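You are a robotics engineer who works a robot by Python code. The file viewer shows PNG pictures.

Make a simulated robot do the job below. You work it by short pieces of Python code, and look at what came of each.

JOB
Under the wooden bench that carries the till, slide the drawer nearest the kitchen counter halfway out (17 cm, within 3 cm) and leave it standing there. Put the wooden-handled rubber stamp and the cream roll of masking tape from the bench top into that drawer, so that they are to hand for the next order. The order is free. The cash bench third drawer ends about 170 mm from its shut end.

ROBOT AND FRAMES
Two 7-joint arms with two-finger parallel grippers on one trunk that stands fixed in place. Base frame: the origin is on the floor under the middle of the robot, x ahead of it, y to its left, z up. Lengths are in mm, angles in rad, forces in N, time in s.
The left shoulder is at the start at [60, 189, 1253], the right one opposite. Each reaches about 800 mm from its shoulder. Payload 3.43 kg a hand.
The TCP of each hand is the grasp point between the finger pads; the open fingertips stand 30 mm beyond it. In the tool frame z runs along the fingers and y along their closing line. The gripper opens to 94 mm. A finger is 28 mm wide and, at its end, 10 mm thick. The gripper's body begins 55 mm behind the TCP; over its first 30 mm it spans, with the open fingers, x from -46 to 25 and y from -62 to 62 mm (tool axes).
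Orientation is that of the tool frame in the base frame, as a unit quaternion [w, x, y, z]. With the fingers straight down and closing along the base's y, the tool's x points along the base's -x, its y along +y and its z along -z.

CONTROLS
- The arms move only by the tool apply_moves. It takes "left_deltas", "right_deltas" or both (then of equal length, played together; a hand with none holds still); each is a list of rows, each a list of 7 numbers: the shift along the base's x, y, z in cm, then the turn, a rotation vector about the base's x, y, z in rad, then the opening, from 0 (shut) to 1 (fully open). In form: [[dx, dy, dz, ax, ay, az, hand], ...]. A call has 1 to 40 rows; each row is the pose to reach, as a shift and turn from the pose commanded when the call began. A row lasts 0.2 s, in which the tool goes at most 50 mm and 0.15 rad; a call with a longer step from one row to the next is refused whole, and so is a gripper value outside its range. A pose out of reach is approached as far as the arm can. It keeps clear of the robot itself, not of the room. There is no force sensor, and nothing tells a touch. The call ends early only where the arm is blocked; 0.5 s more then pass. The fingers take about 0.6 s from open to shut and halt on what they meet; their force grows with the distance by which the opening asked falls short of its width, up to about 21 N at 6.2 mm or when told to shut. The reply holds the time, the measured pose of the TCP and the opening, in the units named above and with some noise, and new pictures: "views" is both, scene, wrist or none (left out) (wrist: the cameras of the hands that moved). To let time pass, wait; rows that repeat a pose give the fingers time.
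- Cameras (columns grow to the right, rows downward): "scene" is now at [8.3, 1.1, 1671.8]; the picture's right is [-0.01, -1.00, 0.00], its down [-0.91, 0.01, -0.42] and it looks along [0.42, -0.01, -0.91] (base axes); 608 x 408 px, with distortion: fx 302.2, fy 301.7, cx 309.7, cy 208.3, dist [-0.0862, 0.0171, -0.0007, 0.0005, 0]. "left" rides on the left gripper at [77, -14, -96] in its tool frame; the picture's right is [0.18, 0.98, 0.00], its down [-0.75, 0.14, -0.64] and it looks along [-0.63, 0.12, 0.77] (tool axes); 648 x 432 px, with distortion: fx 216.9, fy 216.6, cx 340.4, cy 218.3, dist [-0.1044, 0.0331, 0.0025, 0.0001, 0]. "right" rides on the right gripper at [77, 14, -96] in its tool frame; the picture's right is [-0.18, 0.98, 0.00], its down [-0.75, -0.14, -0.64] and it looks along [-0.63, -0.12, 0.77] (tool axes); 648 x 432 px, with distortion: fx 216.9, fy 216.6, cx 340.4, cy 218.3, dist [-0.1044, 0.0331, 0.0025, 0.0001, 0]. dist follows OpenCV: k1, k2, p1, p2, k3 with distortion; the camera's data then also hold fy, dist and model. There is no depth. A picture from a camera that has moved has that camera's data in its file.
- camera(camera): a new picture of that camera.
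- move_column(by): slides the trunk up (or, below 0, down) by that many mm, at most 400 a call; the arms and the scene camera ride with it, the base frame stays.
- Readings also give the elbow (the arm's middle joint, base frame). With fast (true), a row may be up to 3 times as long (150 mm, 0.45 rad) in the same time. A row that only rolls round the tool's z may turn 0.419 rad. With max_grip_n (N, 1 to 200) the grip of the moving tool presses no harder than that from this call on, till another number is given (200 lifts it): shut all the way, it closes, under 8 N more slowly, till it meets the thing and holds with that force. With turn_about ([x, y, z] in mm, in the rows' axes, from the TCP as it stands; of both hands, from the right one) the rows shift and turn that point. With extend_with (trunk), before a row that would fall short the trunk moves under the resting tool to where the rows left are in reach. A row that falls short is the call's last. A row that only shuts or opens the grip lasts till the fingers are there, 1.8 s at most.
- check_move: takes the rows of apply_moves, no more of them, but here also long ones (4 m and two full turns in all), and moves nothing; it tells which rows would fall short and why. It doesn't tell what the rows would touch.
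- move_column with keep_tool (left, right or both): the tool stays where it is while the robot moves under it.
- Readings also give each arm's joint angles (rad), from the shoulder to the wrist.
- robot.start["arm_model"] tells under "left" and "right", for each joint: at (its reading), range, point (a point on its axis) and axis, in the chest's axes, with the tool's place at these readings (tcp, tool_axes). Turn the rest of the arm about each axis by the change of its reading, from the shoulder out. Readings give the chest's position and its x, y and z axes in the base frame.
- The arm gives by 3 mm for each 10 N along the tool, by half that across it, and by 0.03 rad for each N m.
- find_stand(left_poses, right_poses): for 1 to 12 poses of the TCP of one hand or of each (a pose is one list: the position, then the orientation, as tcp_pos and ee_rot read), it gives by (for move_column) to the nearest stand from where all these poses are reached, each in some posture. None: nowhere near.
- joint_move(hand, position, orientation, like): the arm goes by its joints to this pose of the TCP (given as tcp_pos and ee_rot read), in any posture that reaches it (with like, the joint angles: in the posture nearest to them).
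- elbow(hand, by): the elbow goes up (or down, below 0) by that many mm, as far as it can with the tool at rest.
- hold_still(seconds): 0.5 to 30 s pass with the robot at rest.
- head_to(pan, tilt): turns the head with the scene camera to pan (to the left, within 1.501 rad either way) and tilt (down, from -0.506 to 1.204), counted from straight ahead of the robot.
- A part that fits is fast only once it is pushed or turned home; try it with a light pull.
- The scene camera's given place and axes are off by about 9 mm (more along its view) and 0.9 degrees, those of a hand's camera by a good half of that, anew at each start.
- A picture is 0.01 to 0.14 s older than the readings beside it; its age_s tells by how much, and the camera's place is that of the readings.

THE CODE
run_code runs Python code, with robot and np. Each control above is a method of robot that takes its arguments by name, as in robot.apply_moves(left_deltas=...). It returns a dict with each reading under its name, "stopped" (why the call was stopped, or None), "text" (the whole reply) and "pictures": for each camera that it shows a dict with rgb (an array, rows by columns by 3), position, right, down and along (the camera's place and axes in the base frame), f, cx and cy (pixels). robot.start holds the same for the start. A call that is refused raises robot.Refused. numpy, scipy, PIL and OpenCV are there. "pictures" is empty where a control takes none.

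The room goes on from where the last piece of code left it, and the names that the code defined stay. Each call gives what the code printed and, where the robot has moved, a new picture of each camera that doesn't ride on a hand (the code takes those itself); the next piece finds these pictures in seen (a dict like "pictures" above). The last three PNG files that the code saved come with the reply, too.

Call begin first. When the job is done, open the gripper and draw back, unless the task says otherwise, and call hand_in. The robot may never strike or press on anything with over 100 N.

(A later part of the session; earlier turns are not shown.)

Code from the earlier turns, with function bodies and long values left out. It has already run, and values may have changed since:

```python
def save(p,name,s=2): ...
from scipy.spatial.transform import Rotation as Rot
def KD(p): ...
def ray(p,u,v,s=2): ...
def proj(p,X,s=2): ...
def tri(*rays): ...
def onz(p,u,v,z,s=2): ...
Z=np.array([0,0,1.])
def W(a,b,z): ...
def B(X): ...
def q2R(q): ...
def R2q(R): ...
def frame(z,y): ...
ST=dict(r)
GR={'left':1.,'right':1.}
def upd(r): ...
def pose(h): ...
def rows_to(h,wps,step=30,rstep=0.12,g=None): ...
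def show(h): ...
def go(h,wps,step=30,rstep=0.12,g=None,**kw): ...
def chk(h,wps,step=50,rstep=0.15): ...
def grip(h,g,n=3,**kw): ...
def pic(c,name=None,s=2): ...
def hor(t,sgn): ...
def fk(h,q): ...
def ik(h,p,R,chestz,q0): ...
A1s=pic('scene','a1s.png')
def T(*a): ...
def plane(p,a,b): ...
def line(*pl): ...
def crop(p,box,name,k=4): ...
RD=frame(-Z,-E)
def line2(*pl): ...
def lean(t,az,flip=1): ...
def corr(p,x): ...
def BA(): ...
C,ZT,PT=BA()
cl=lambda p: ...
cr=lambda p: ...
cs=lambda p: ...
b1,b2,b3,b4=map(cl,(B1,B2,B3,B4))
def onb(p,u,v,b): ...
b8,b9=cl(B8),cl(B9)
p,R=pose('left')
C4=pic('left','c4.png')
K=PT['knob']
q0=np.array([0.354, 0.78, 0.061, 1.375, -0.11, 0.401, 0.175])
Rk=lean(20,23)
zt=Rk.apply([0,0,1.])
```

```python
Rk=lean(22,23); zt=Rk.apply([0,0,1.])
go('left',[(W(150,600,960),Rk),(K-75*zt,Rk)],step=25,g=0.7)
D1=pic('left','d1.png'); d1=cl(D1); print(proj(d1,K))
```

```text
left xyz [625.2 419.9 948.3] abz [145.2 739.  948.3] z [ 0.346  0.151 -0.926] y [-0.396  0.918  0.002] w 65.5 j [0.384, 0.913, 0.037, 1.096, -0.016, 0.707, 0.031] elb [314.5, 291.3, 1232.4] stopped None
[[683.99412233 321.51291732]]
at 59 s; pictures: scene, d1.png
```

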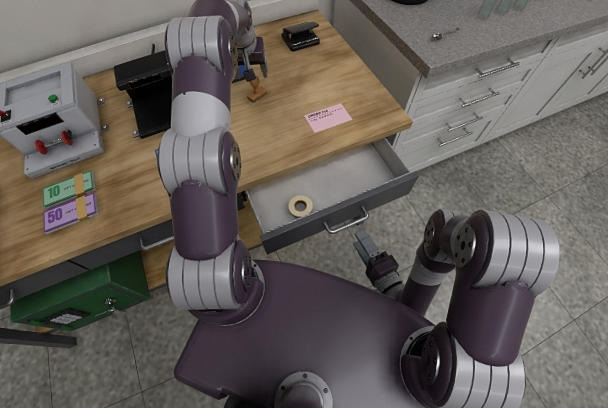

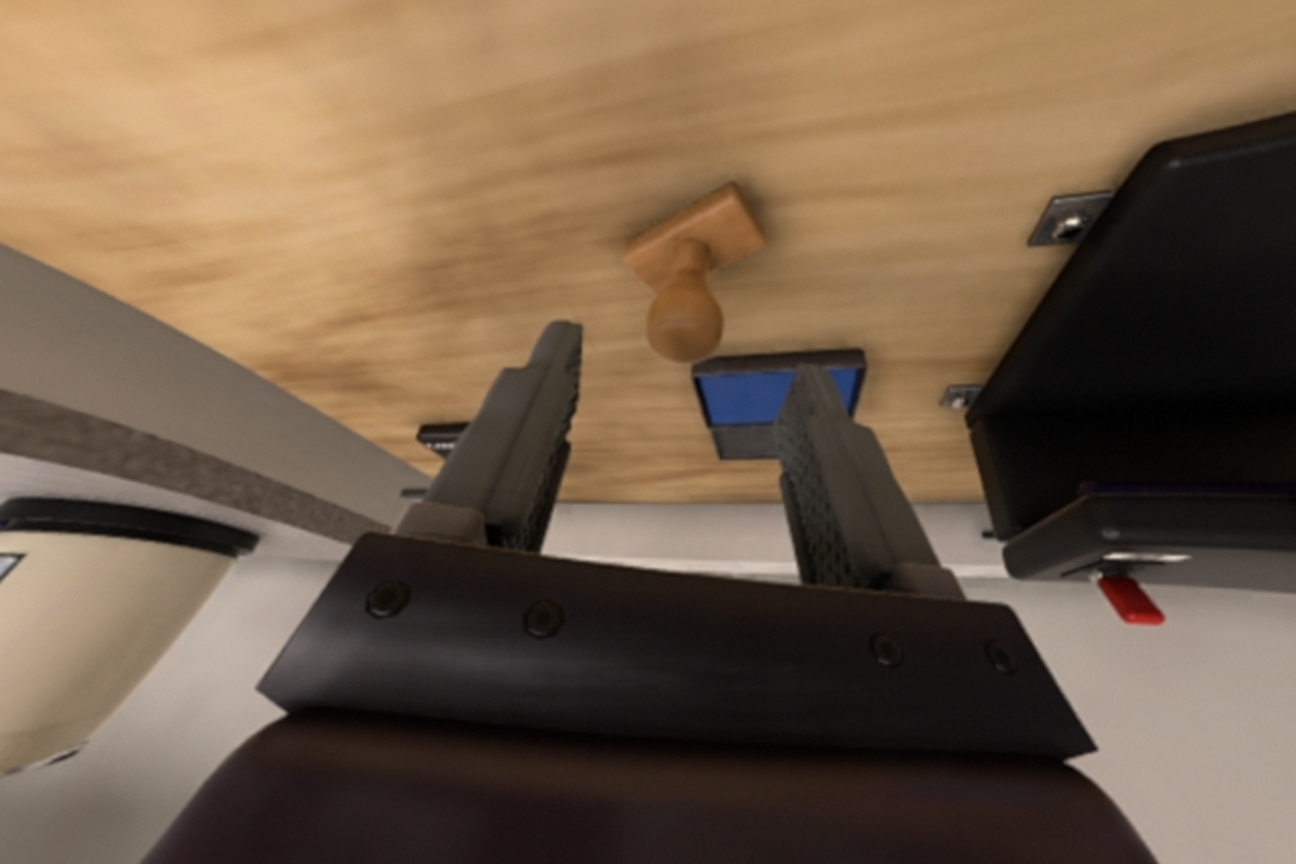

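```python
go('left',[(K-25*zt,Rk)],step=12)
go('left',[(K-6*zt,Rk)],step=6)
D2=pic('left','d2.png'); d2=cl(D2); print(proj(d2,K), proj(d2,pose('left')[0]))
```

```text
left xyz [642.8 427.  905.1] abz [152.6 756.5 905.1] z [ 0.343  0.147 -0.928] y [-0.388  0.922  0.003] w 65.5 j [0.387, 1.061, 0.026, 0.969, -0.009, 0.702, 0.016] elb [333.2, 299.1, 1194.5] stopped None
left xyz [648.7 430.6 885.3] abz [154.2 763.2 885.3] z [ 0.349  0.144 -0.926] y [-0.392  0.92  -0.005] w 65.5 j [0.389, 1.122, 0.023, 0.916, -0.002, 0.689, 0.016] elb [340.0, 305.1, 1175.9] stopped None
[[686.12051393 429.39493379]] [[689.13172971 444.40983478]]
at 61 s; pictures: scene, d2.png
```

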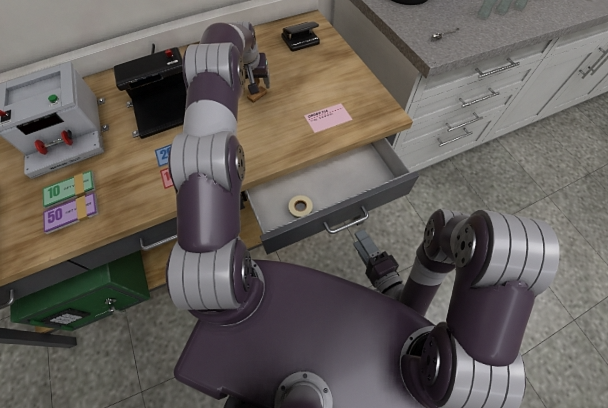

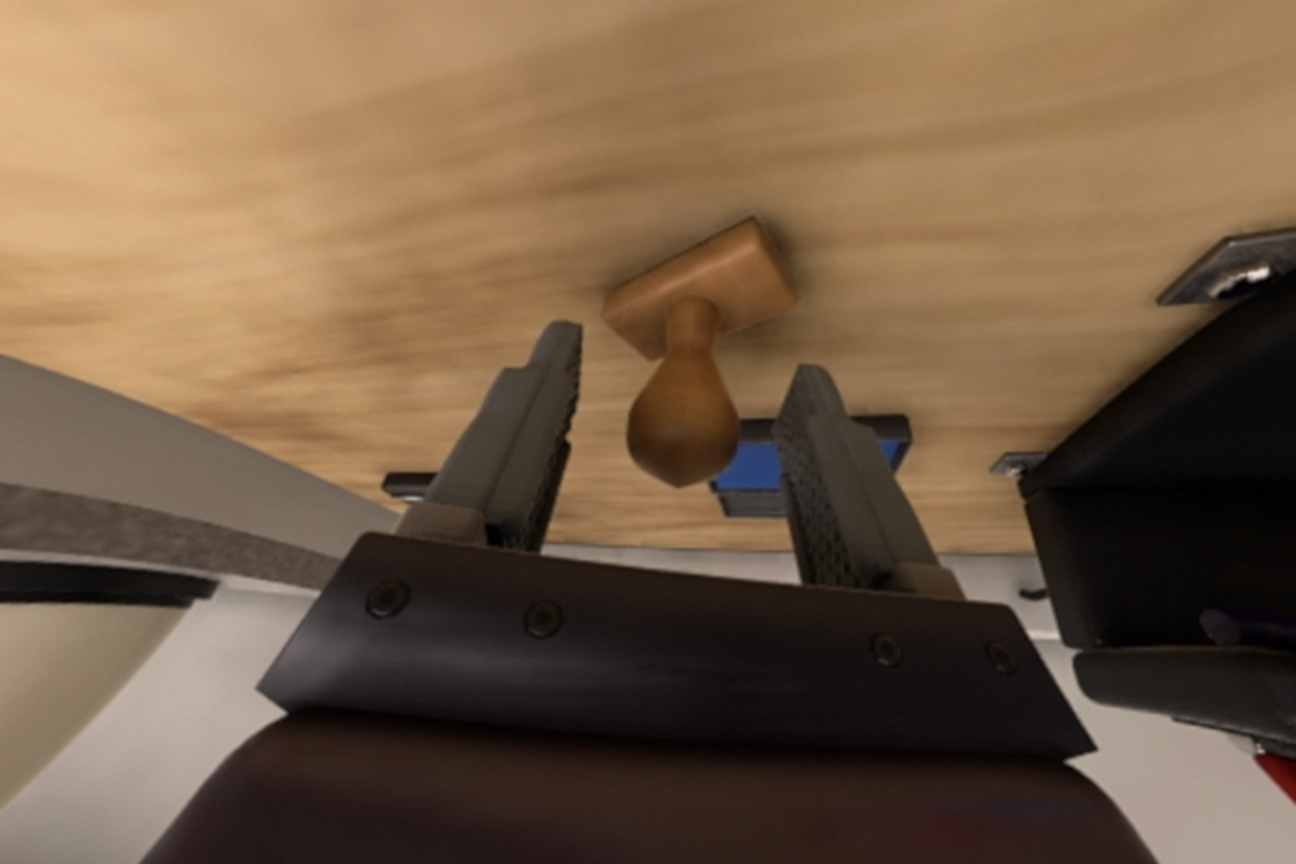

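```python
grip('left',0,6,max_grip_n=15)
D3=pic('left','d3.png'); pS,RS=pose('left')
go('left',[(pS+[0,0,15],None)],step=5)
go('left',[(pS+[-15,-6,50],None)],step=12)
D4=pic('left','d4.png')
```

```text
left xyz [649.2 430.8 885.5] abz [154.4 763.7 885.5] z [ 0.348  0.142 -0.927] y [-0.394  0.919 -0.007] w 30.2 j [0.391, 1.127, 0.021, 0.909, 0.003, 0.696, 0.012] elb [339.7, 302.8, 1172.2] stopped None
left xyz [648.6 429.6 899.9] abz [154.9 762.4 899.9] z [ 0.347  0.144 -0.927] y [-0.394  0.919 -0.005] w 30.2 j [0.389, 1.105, 0.012, 0.915, 0.002, 0.723, 0.014] elb [337.5, 302.3, 1180.3] stopped None
left xyz [633.6 424.5 934.5] abz [147.9 748.2 934.5] z [ 0.348  0.141 -0.927] y [-0.392  0.92  -0.007] w 30.2 j [0.389, 0.972, 0.033, 1.026, 0.002, 0.721, 0.014] elb [320.8, 296.4, 1215.7] stopped None
at 66 s; pictures: scene, d3.png, d4.png
```

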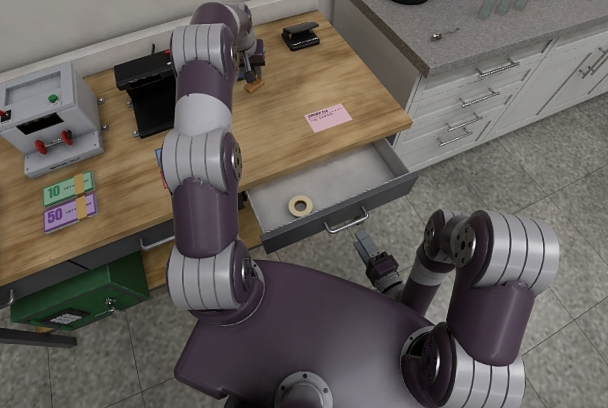

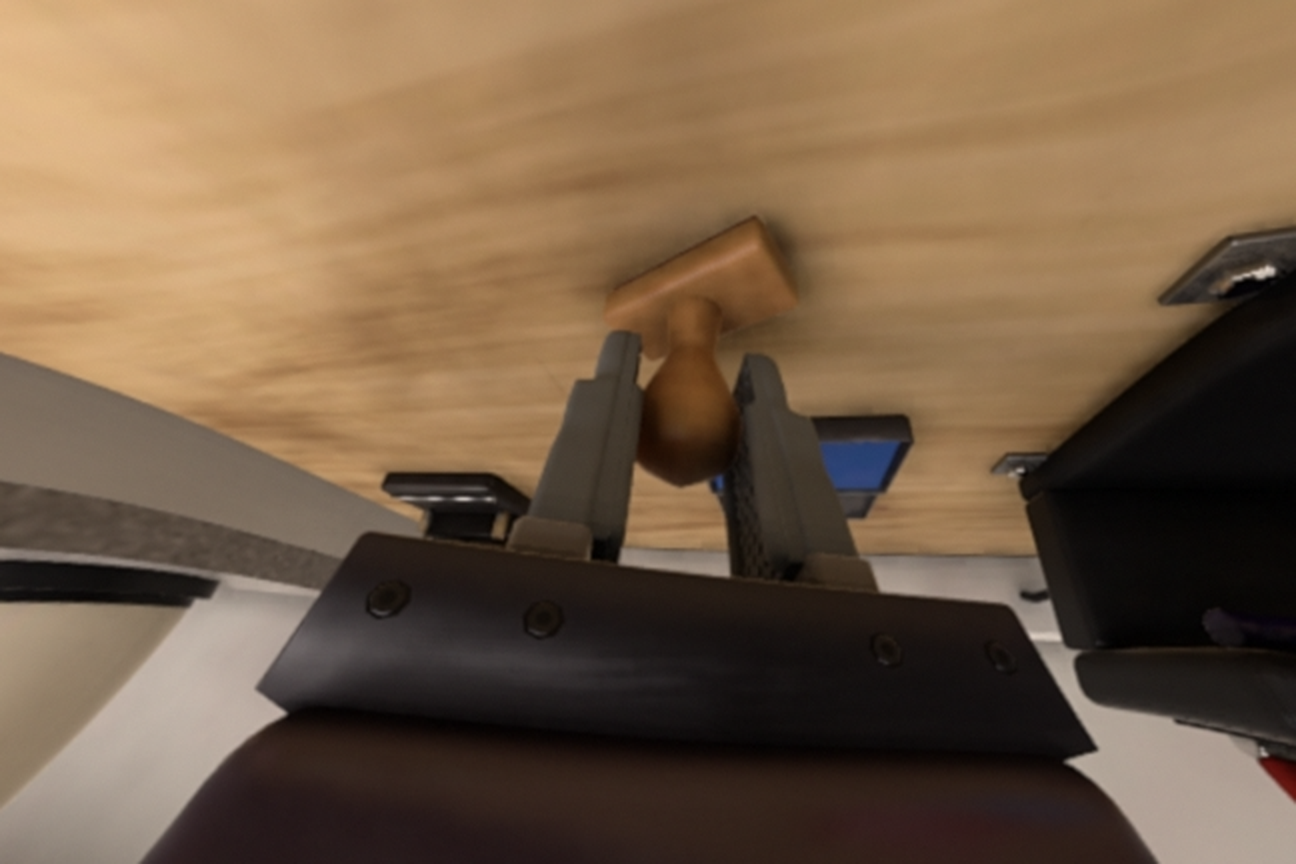

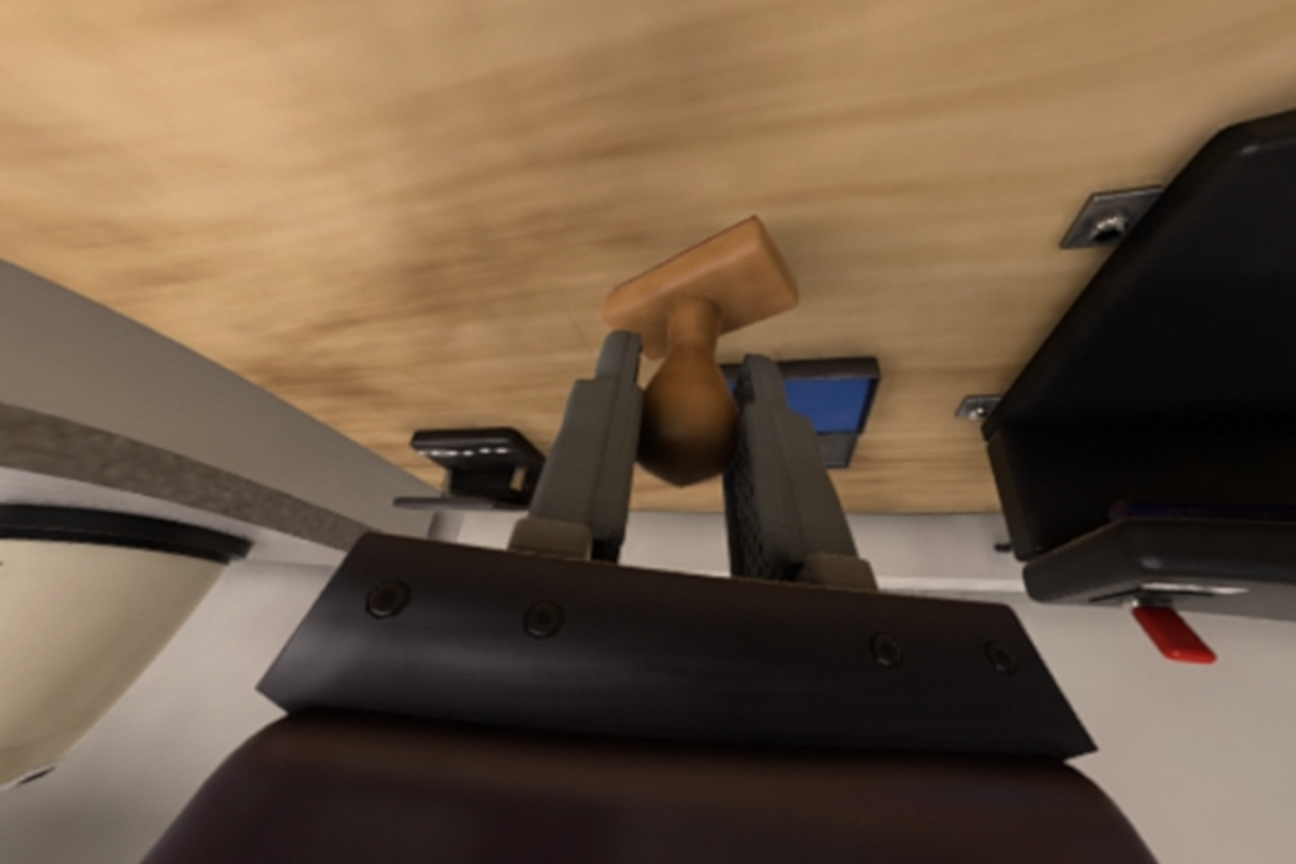

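```python
Rp=Rot.from_rotvec([0,0,np.radians(-8)])*RS
c=chk('left',[(W(310,402,935),Rp),(W(310,402,760),Rp)],step=25)
go('left',[(W(310,402,930),Rp)],step=22)
if not ST['stopped']:
    go('left',[(W(310,402,795),Rp)],step=15)
D5=pic('left','d5.png'); s=pic('scene'); crop(s,(460,180,900,560),'c3.png',3)
```

```text
every row is in reach
left xyz [503.7  63.1 932.7] abz [311.6 400.8 932.7] z [ 0.359  0.096 -0.928] y [-0.266  0.964 -0.003] w 30.2 j [-0.375, 0.386, 0.408, 1.662, -0.567, 0.433, 1.133] elb [241.4, 115.6, 1309.1] stopped None
left xyz [506.1  66.3 793.1] abz [311.  404.7 793.1] z [ 0.367  0.094 -0.925] y [-0.26   0.966 -0.005] w 30.2 j [-0.367, 0.539, 0.829, 1.318, -1.042, 0.257, 1.621] elb [288.3, 99.7, 1211.1] stopped None
at 73 s; pictures: scene, d5.png, c3.png
```

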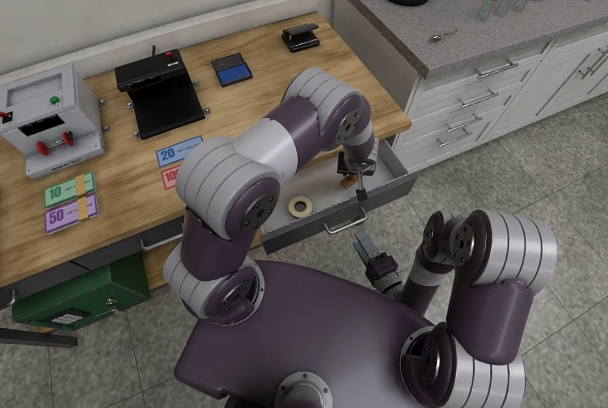

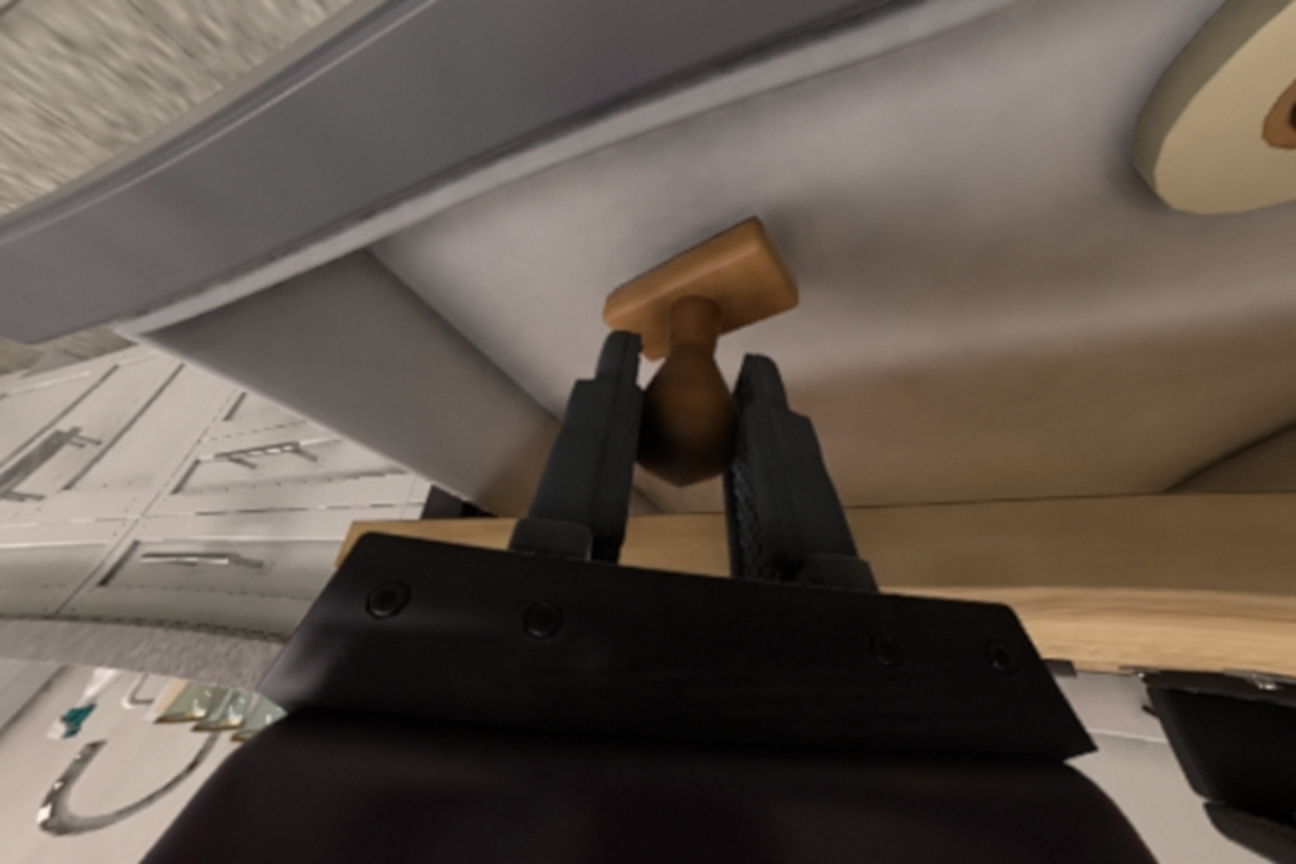

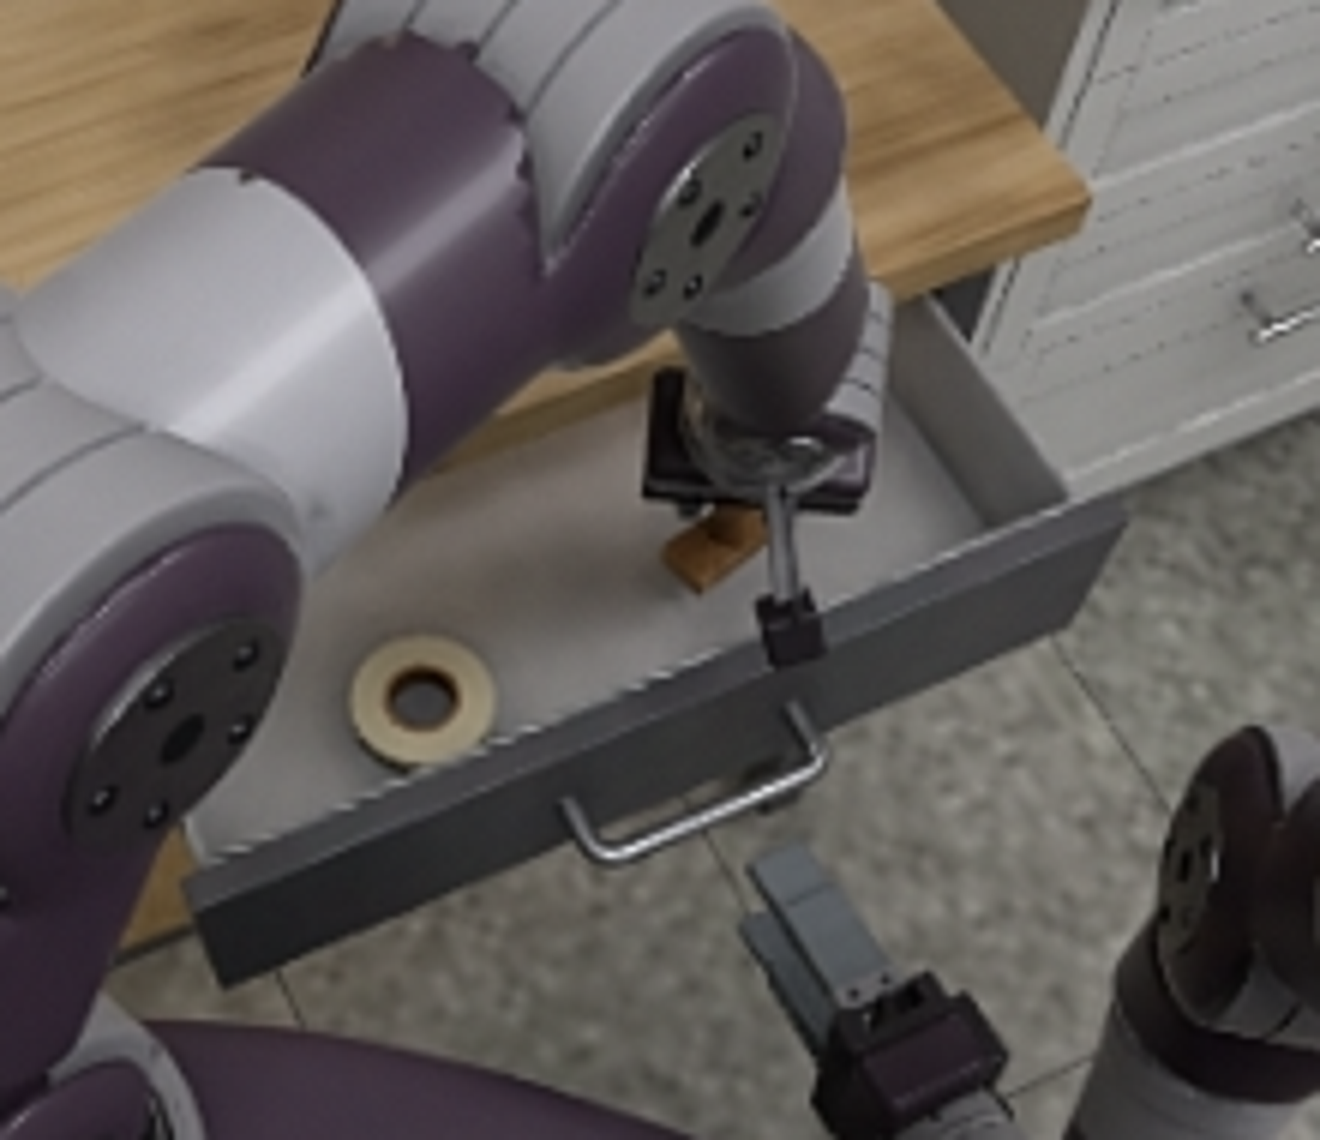

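```python
go('left',[(W(311,403,768),Rp)],step=7)
upd(robot.hold_still(seconds=0.5)); p,R=pose('left')
go('left',[(np.array([p[0],p[1],761.5]),None)],step=2.5)
upd(robot.hold_still(seconds=0.5)); show('left')
D6=pic('left','d6.png')
```

```text
left xyz [502.6  66.9 768.6] abz [308.1 402.7 768.6] z [ 0.366  0.089 -0.926] y [-0.26   0.965 -0.011] w 30.2 j [-0.368, 0.569, 0.918, 1.22, -1.101, 0.243, 1.688] elb [289.8, 98.0, 1189.6] stopped None
left xyz [501.9  66.6 761.6] abz [307.8 402.  761.6] z [ 0.368  0.091 -0.925] y [-0.261  0.965 -0.009] w 30.2 j [-0.367, 0.578, 0.941, 1.192, -1.117, 0.241, 1.702] elb [291.1, 98.4, 1183.3] stopped None
left xyz [501.9  66.5 761.6] abz [307.9 401.9 761.6] z [ 0.366  0.09  -0.926] y [-0.261  0.965 -0.009] w 30.2 j [-0.367, 0.578, 0.937, 1.194, -1.115, 0.241, 1.7] elb [291.1, 98.4, 1183.3] stopped None
at 76 s; pictures: scene, d6.png
```

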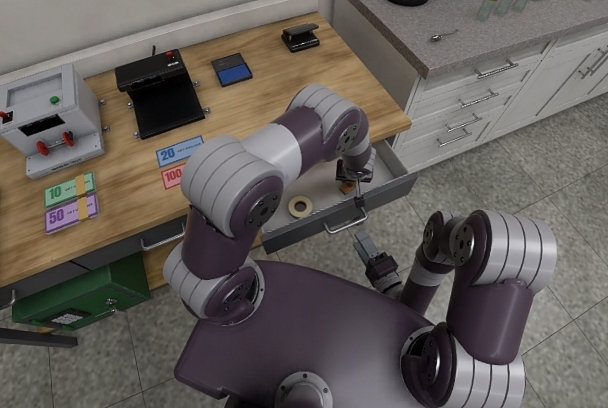

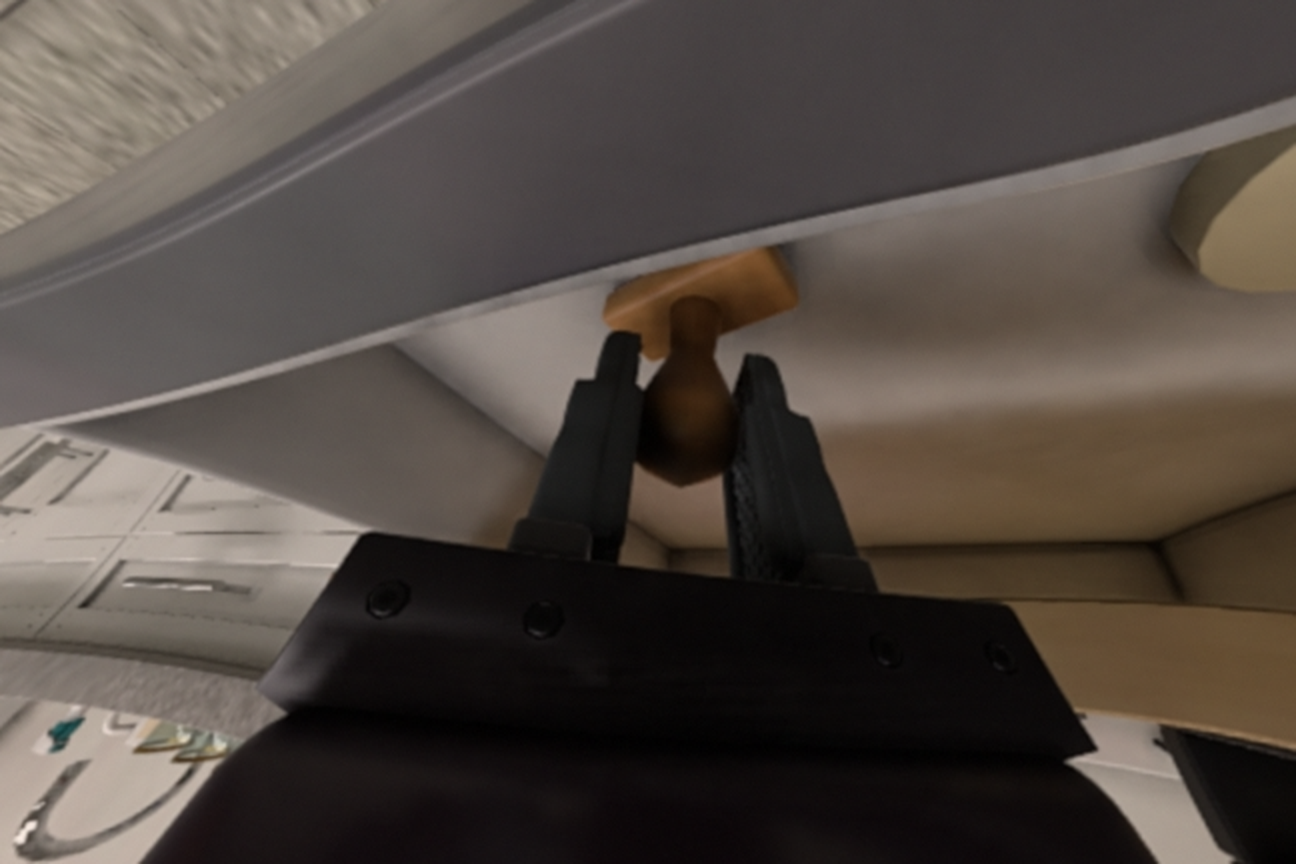

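```python
r=upd(robot.apply_moves(left_deltas=[[0,0,-0.1,0,0,0,0]]*2+[[0,0,-0.1,0,0,0,g] for g in (0.33,0.38,0.44,0.5,0.58,0.58)])); GR['left']=0.58; show('left')
D7=pic('left','d7.png')
p,R=pose('left')
go('left',[(p+[0,0,60],None)],step=10)
go('left',[(W(290,400,930),None)],step=25)
D8=pic('left','d8.png'); s=pic('scene'); crop(s,(460,180,900,560),'c3.png',3)
```

```text
left xyz [504.4  66.3 759.6] abz [309.8 403.5 759.6] z [ 0.361  0.086 -0.929] y [-0.262  0.965 -0.012] w 54.4 j [-0.363, 0.592, 0.922, 1.197, -1.103, 0.236, 1.686] elb [293.4, 97.5, 1182.6] stopped None
left xyz [502.1  66.4 820.9] abz [308.1 402.  820.9] z [ 0.363  0.085 -0.928] y [-0.262  0.965 -0.014] w 54.4 j [-0.365, 0.492, 0.75, 1.419, -0.941, 0.262, 1.518] elb [279.1, 106.0, 1236.5] stopped None
left xyz [487.2  77.5 931. ] abz [289.7 399.3 931. ] z [ 0.363  0.085 -0.928] y [-0.262  0.965 -0.014] w 54.4 j [-0.351, 0.305, 0.471, 1.717, -0.583, 0.379, 1.131] elb [232.7, 124.9, 1315.6] stopped None
at 81 s; pictures: scene, d7.png, d8.png, c3.png
```

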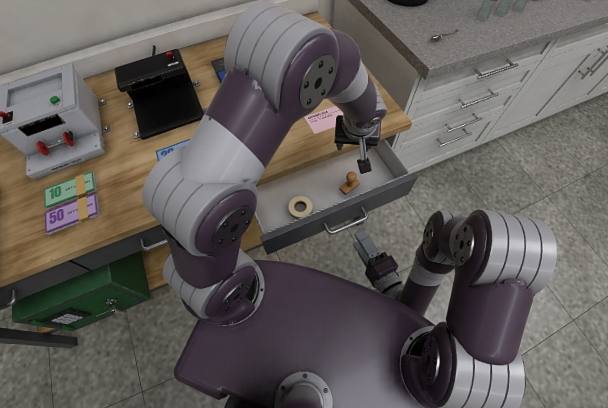

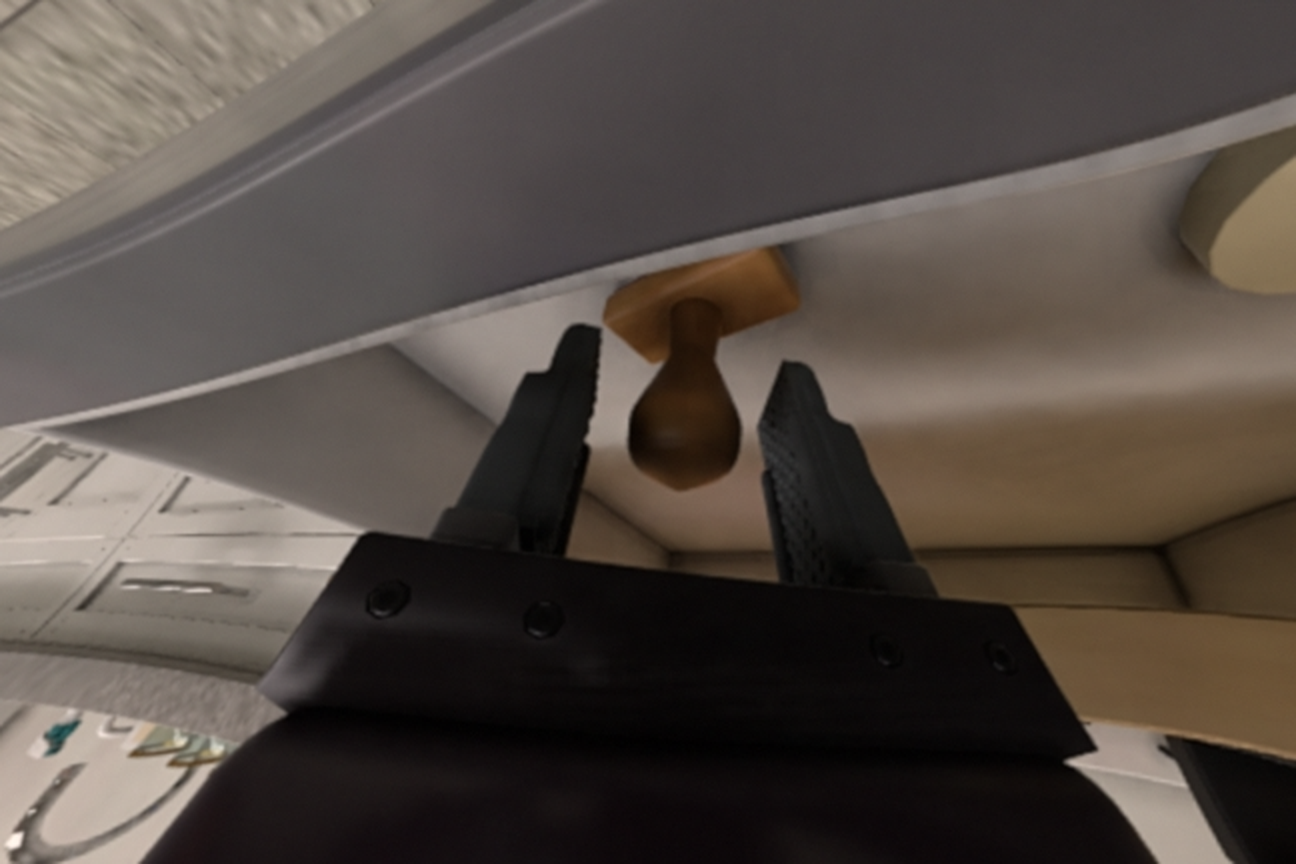

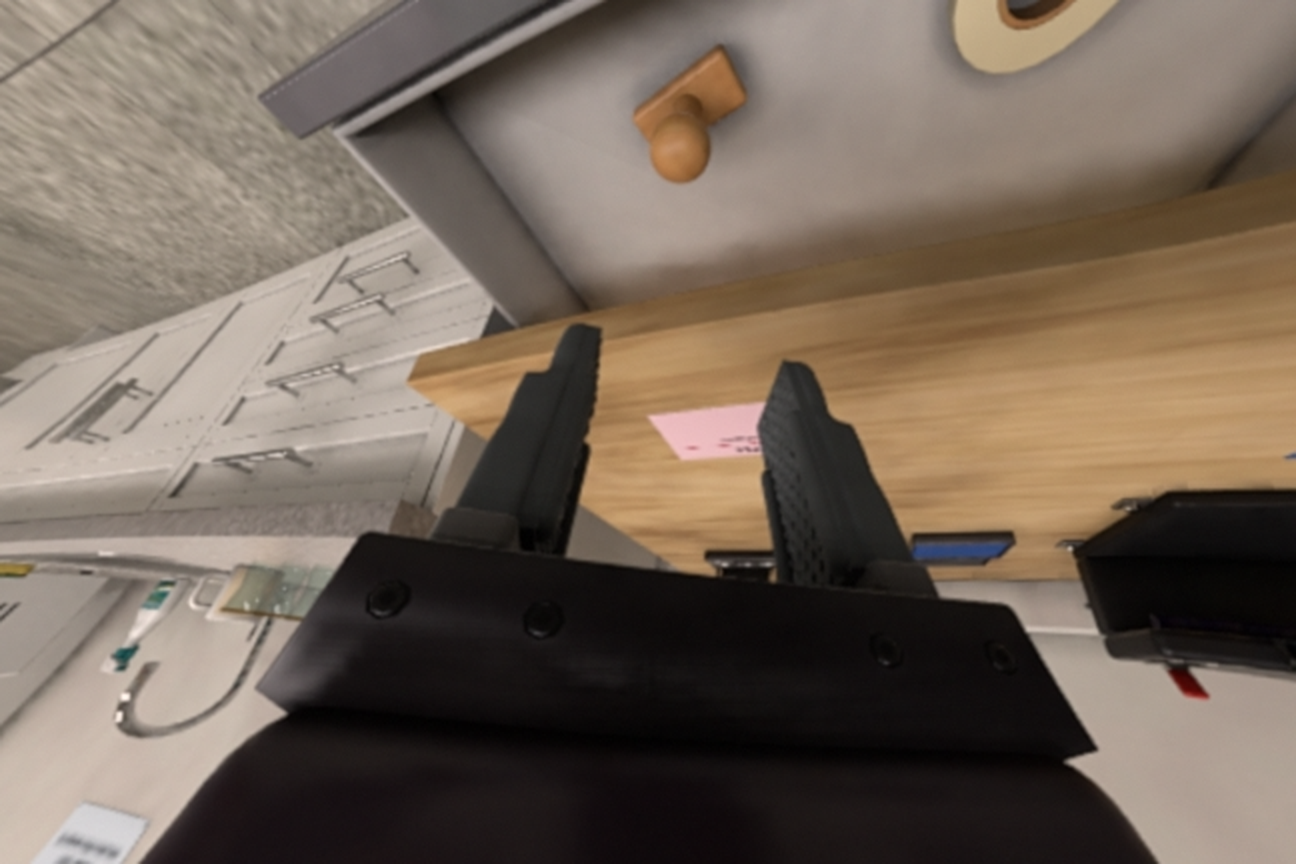

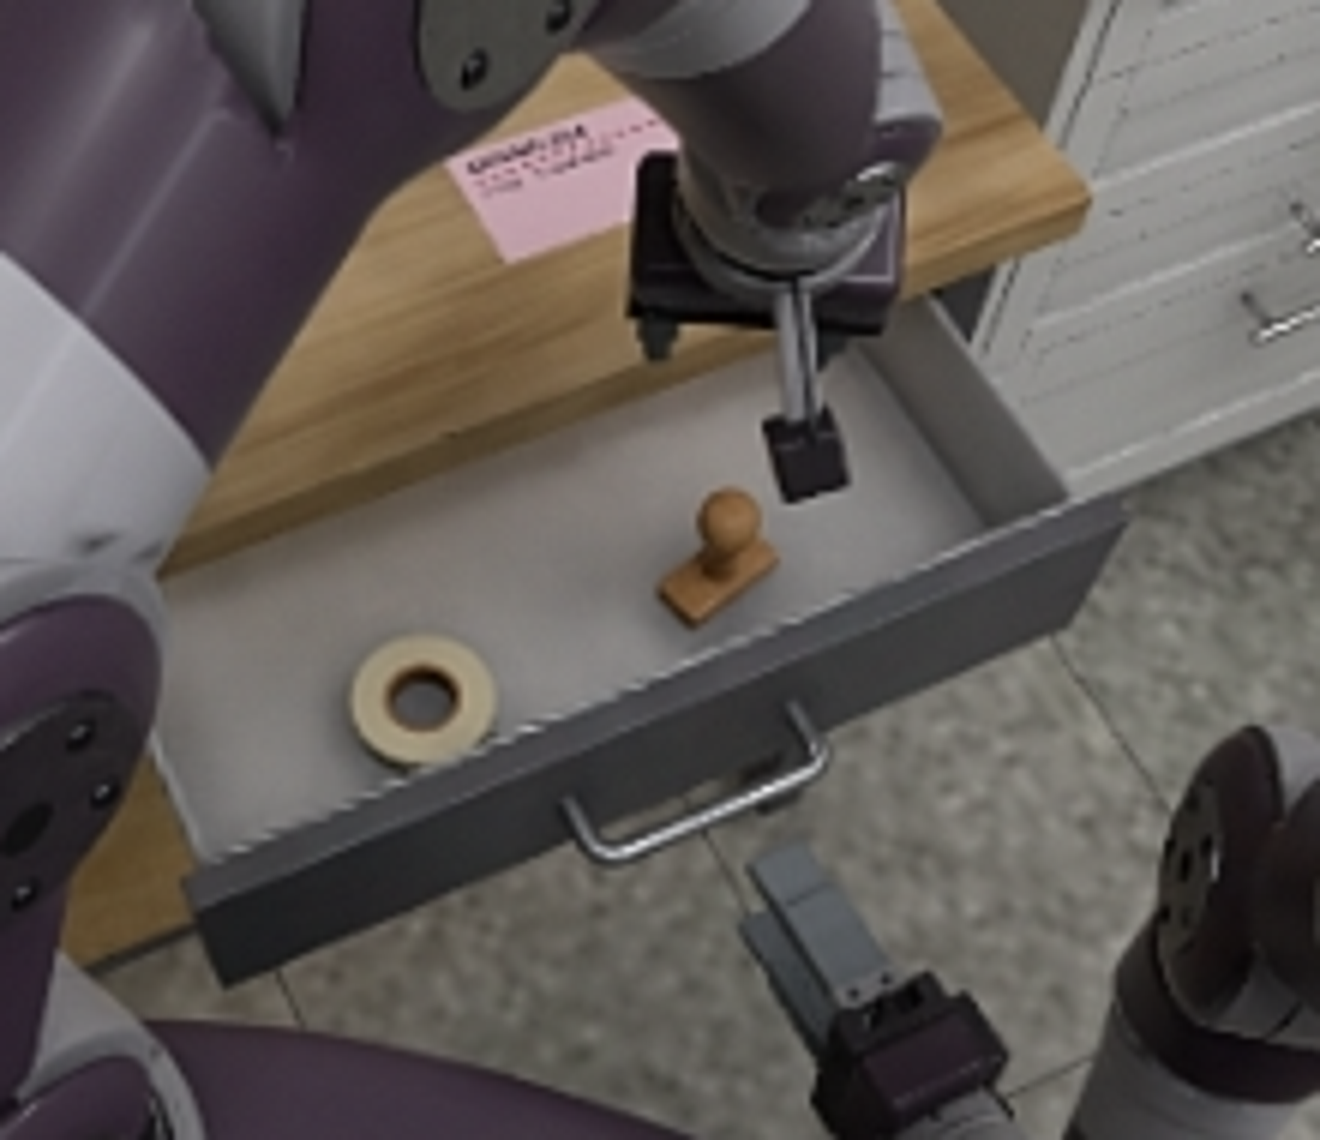

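```python
F=cr(pic('right','f.png'))
print('foot now',B(onz(cs(s),460+568/3,180+800/3,735.5)),B(onz(cs(s),460+793/3,180+705/3,735.5)))
print('foot at start',B(onz(cs(A1s),460+423/3,120+688/3,735.5)),B(onz(cs(A1s),460+636/3,120+604/3,735.5)))
print('neighbour feet',B(onz(b8,1057,448,735.5)),B(onz(b8,1170,470,735.5)),B(onz(b1,1118,398,735.5)),B(onz(b1,1222,417,735.5)))
print('front now',B(onz(b8,1050,166,785)))
go('left',[(np.array([350,320,1010.]),frame(-Z,[0,1,0]))],step=30,g=1.0)
grip('right',1.0,3)
r=upd(robot.move_column(by=180)); show('left'); show('right')
upd(robot.hold_still(seconds=2))
sF=pic('scene','sF.png')
print('foot predicted',proj(cs(sF),[W(179.3,477-170,735.5),W(296.6,476-170,735.5)]))
```

```text
foot now [176.  309.9 735.5] [296.3 309.4 735.5]
foot at start [176.6 478.3 735.5] [296.6 479.6 735.5]
neighbour feet [-188.1  476.4  735.5] [-308.3  477.   735.5] [-193.6  479.6  735.5] [-311.2  478.5  735.5]
front now [6.000e-01 3.102e+02 7.850e+02]
left xyz [ 350.1  319.9 1007.6] abz [  21.4  473.8 1007.6] z [ 0.006  0.002 -1.   ] y [0.002 1.    0.002] w 93.9 j [0.424, 0.077, 0.244, 2.004, 0.005, 0.806, -0.428] elb [146.0, 226.6, 1376.2] stopped None
right xyz [317.3 -25.9 736.6] abz [242.7 206.1 736.6] z [ 0.695  0.707 -0.131] y [0.09  0.094 0.991] w 93.6 j [-0.15, 0.988, 1.449, 1.183, -0.663, -1.824, 1.279] elb [267.0, -156.8, 1020.4] stopped None
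left xyz [ 350.   320.2 1188.7] abz [  21.1  473.9 1188.7] z [ 0.006  0.004 -1.   ] y [0.002 1.    0.004] w 93.9 j [0.424, 0.117, 0.173, 2.044, 0.002, 0.801, -0.426] elb [149.3, 227.7, 1553.0] stopped None
right xyz [316.9 -26.1 915.3] abz [242.5 205.6 915.3] z [ 0.693  0.709 -0.132] y [0.092 0.095 0.991] w 93.6 j [-0.145, 0.988, 1.449, 1.185, -0.668, -1.822, 1.278] elb [267.1, -160.2, 1199.5] stopped None
foot predicted [[647.33243579 491.5910786 ]
 [709.39146925 464.73423308]]
at 89 s; pictures: scene, f.png, sF.png
```

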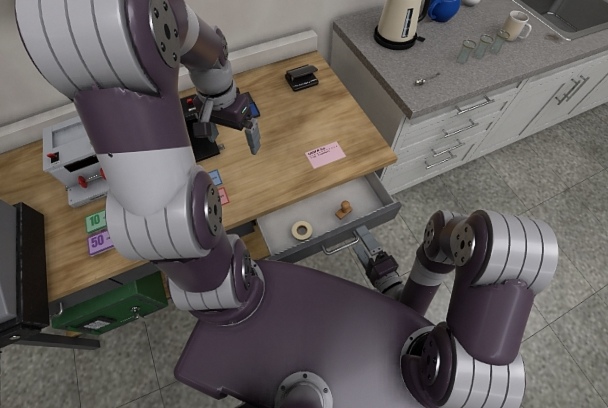

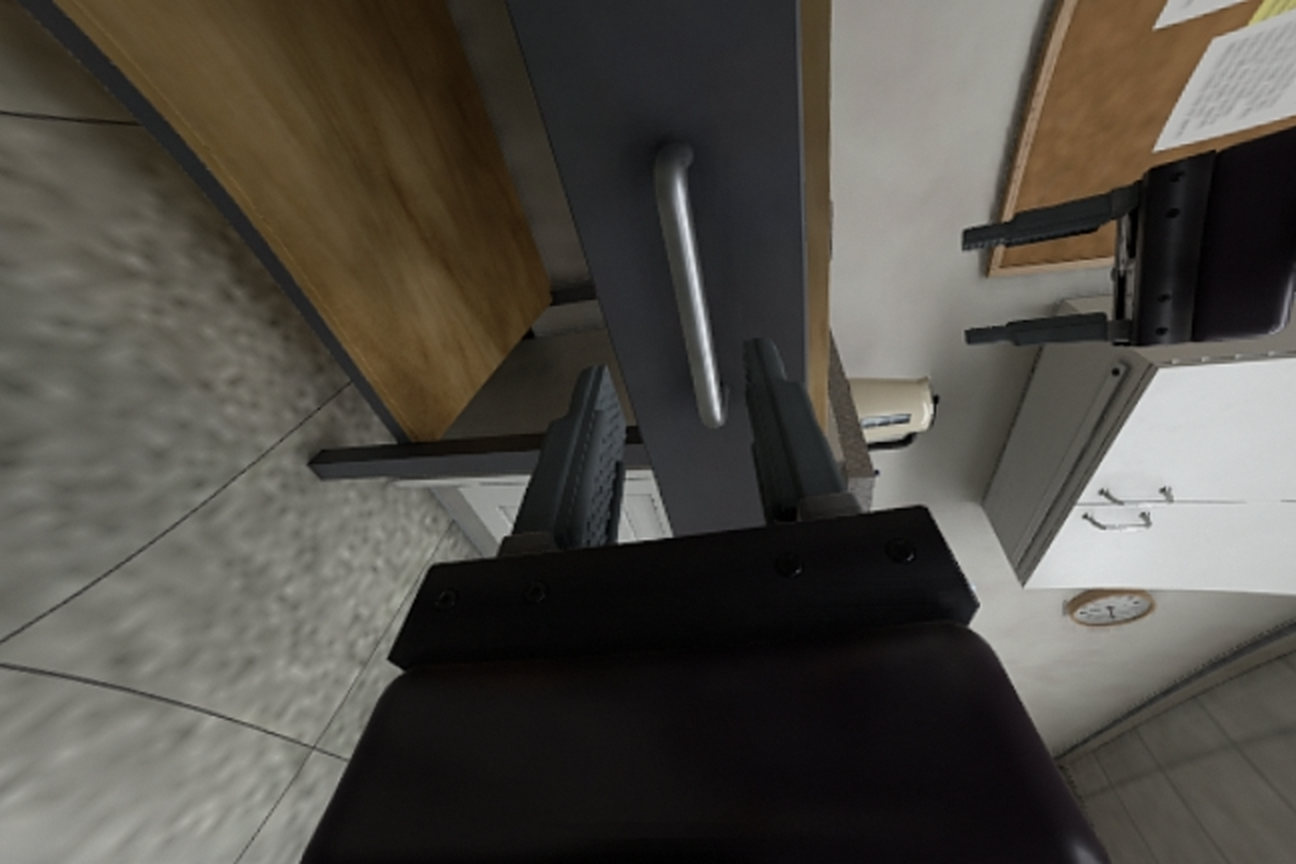

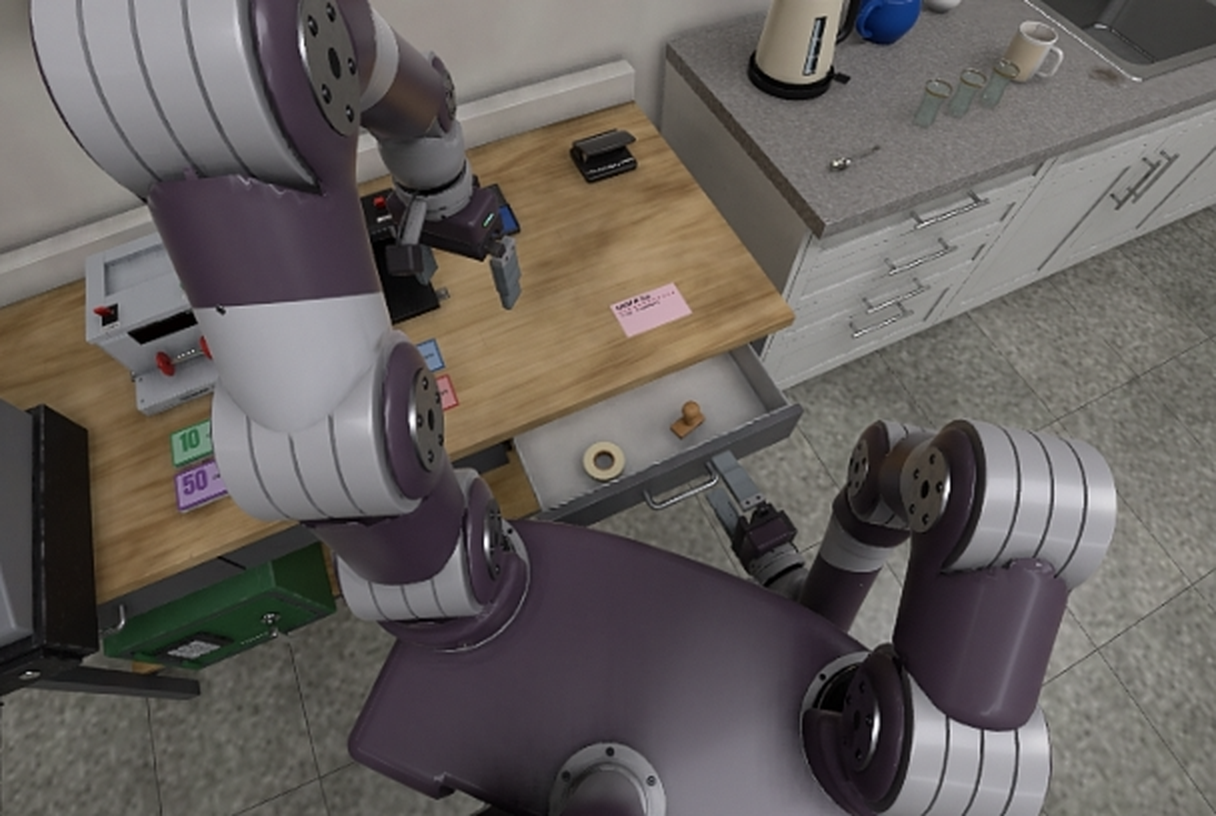

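Request:
hand_in()

```text
Handed in.
```

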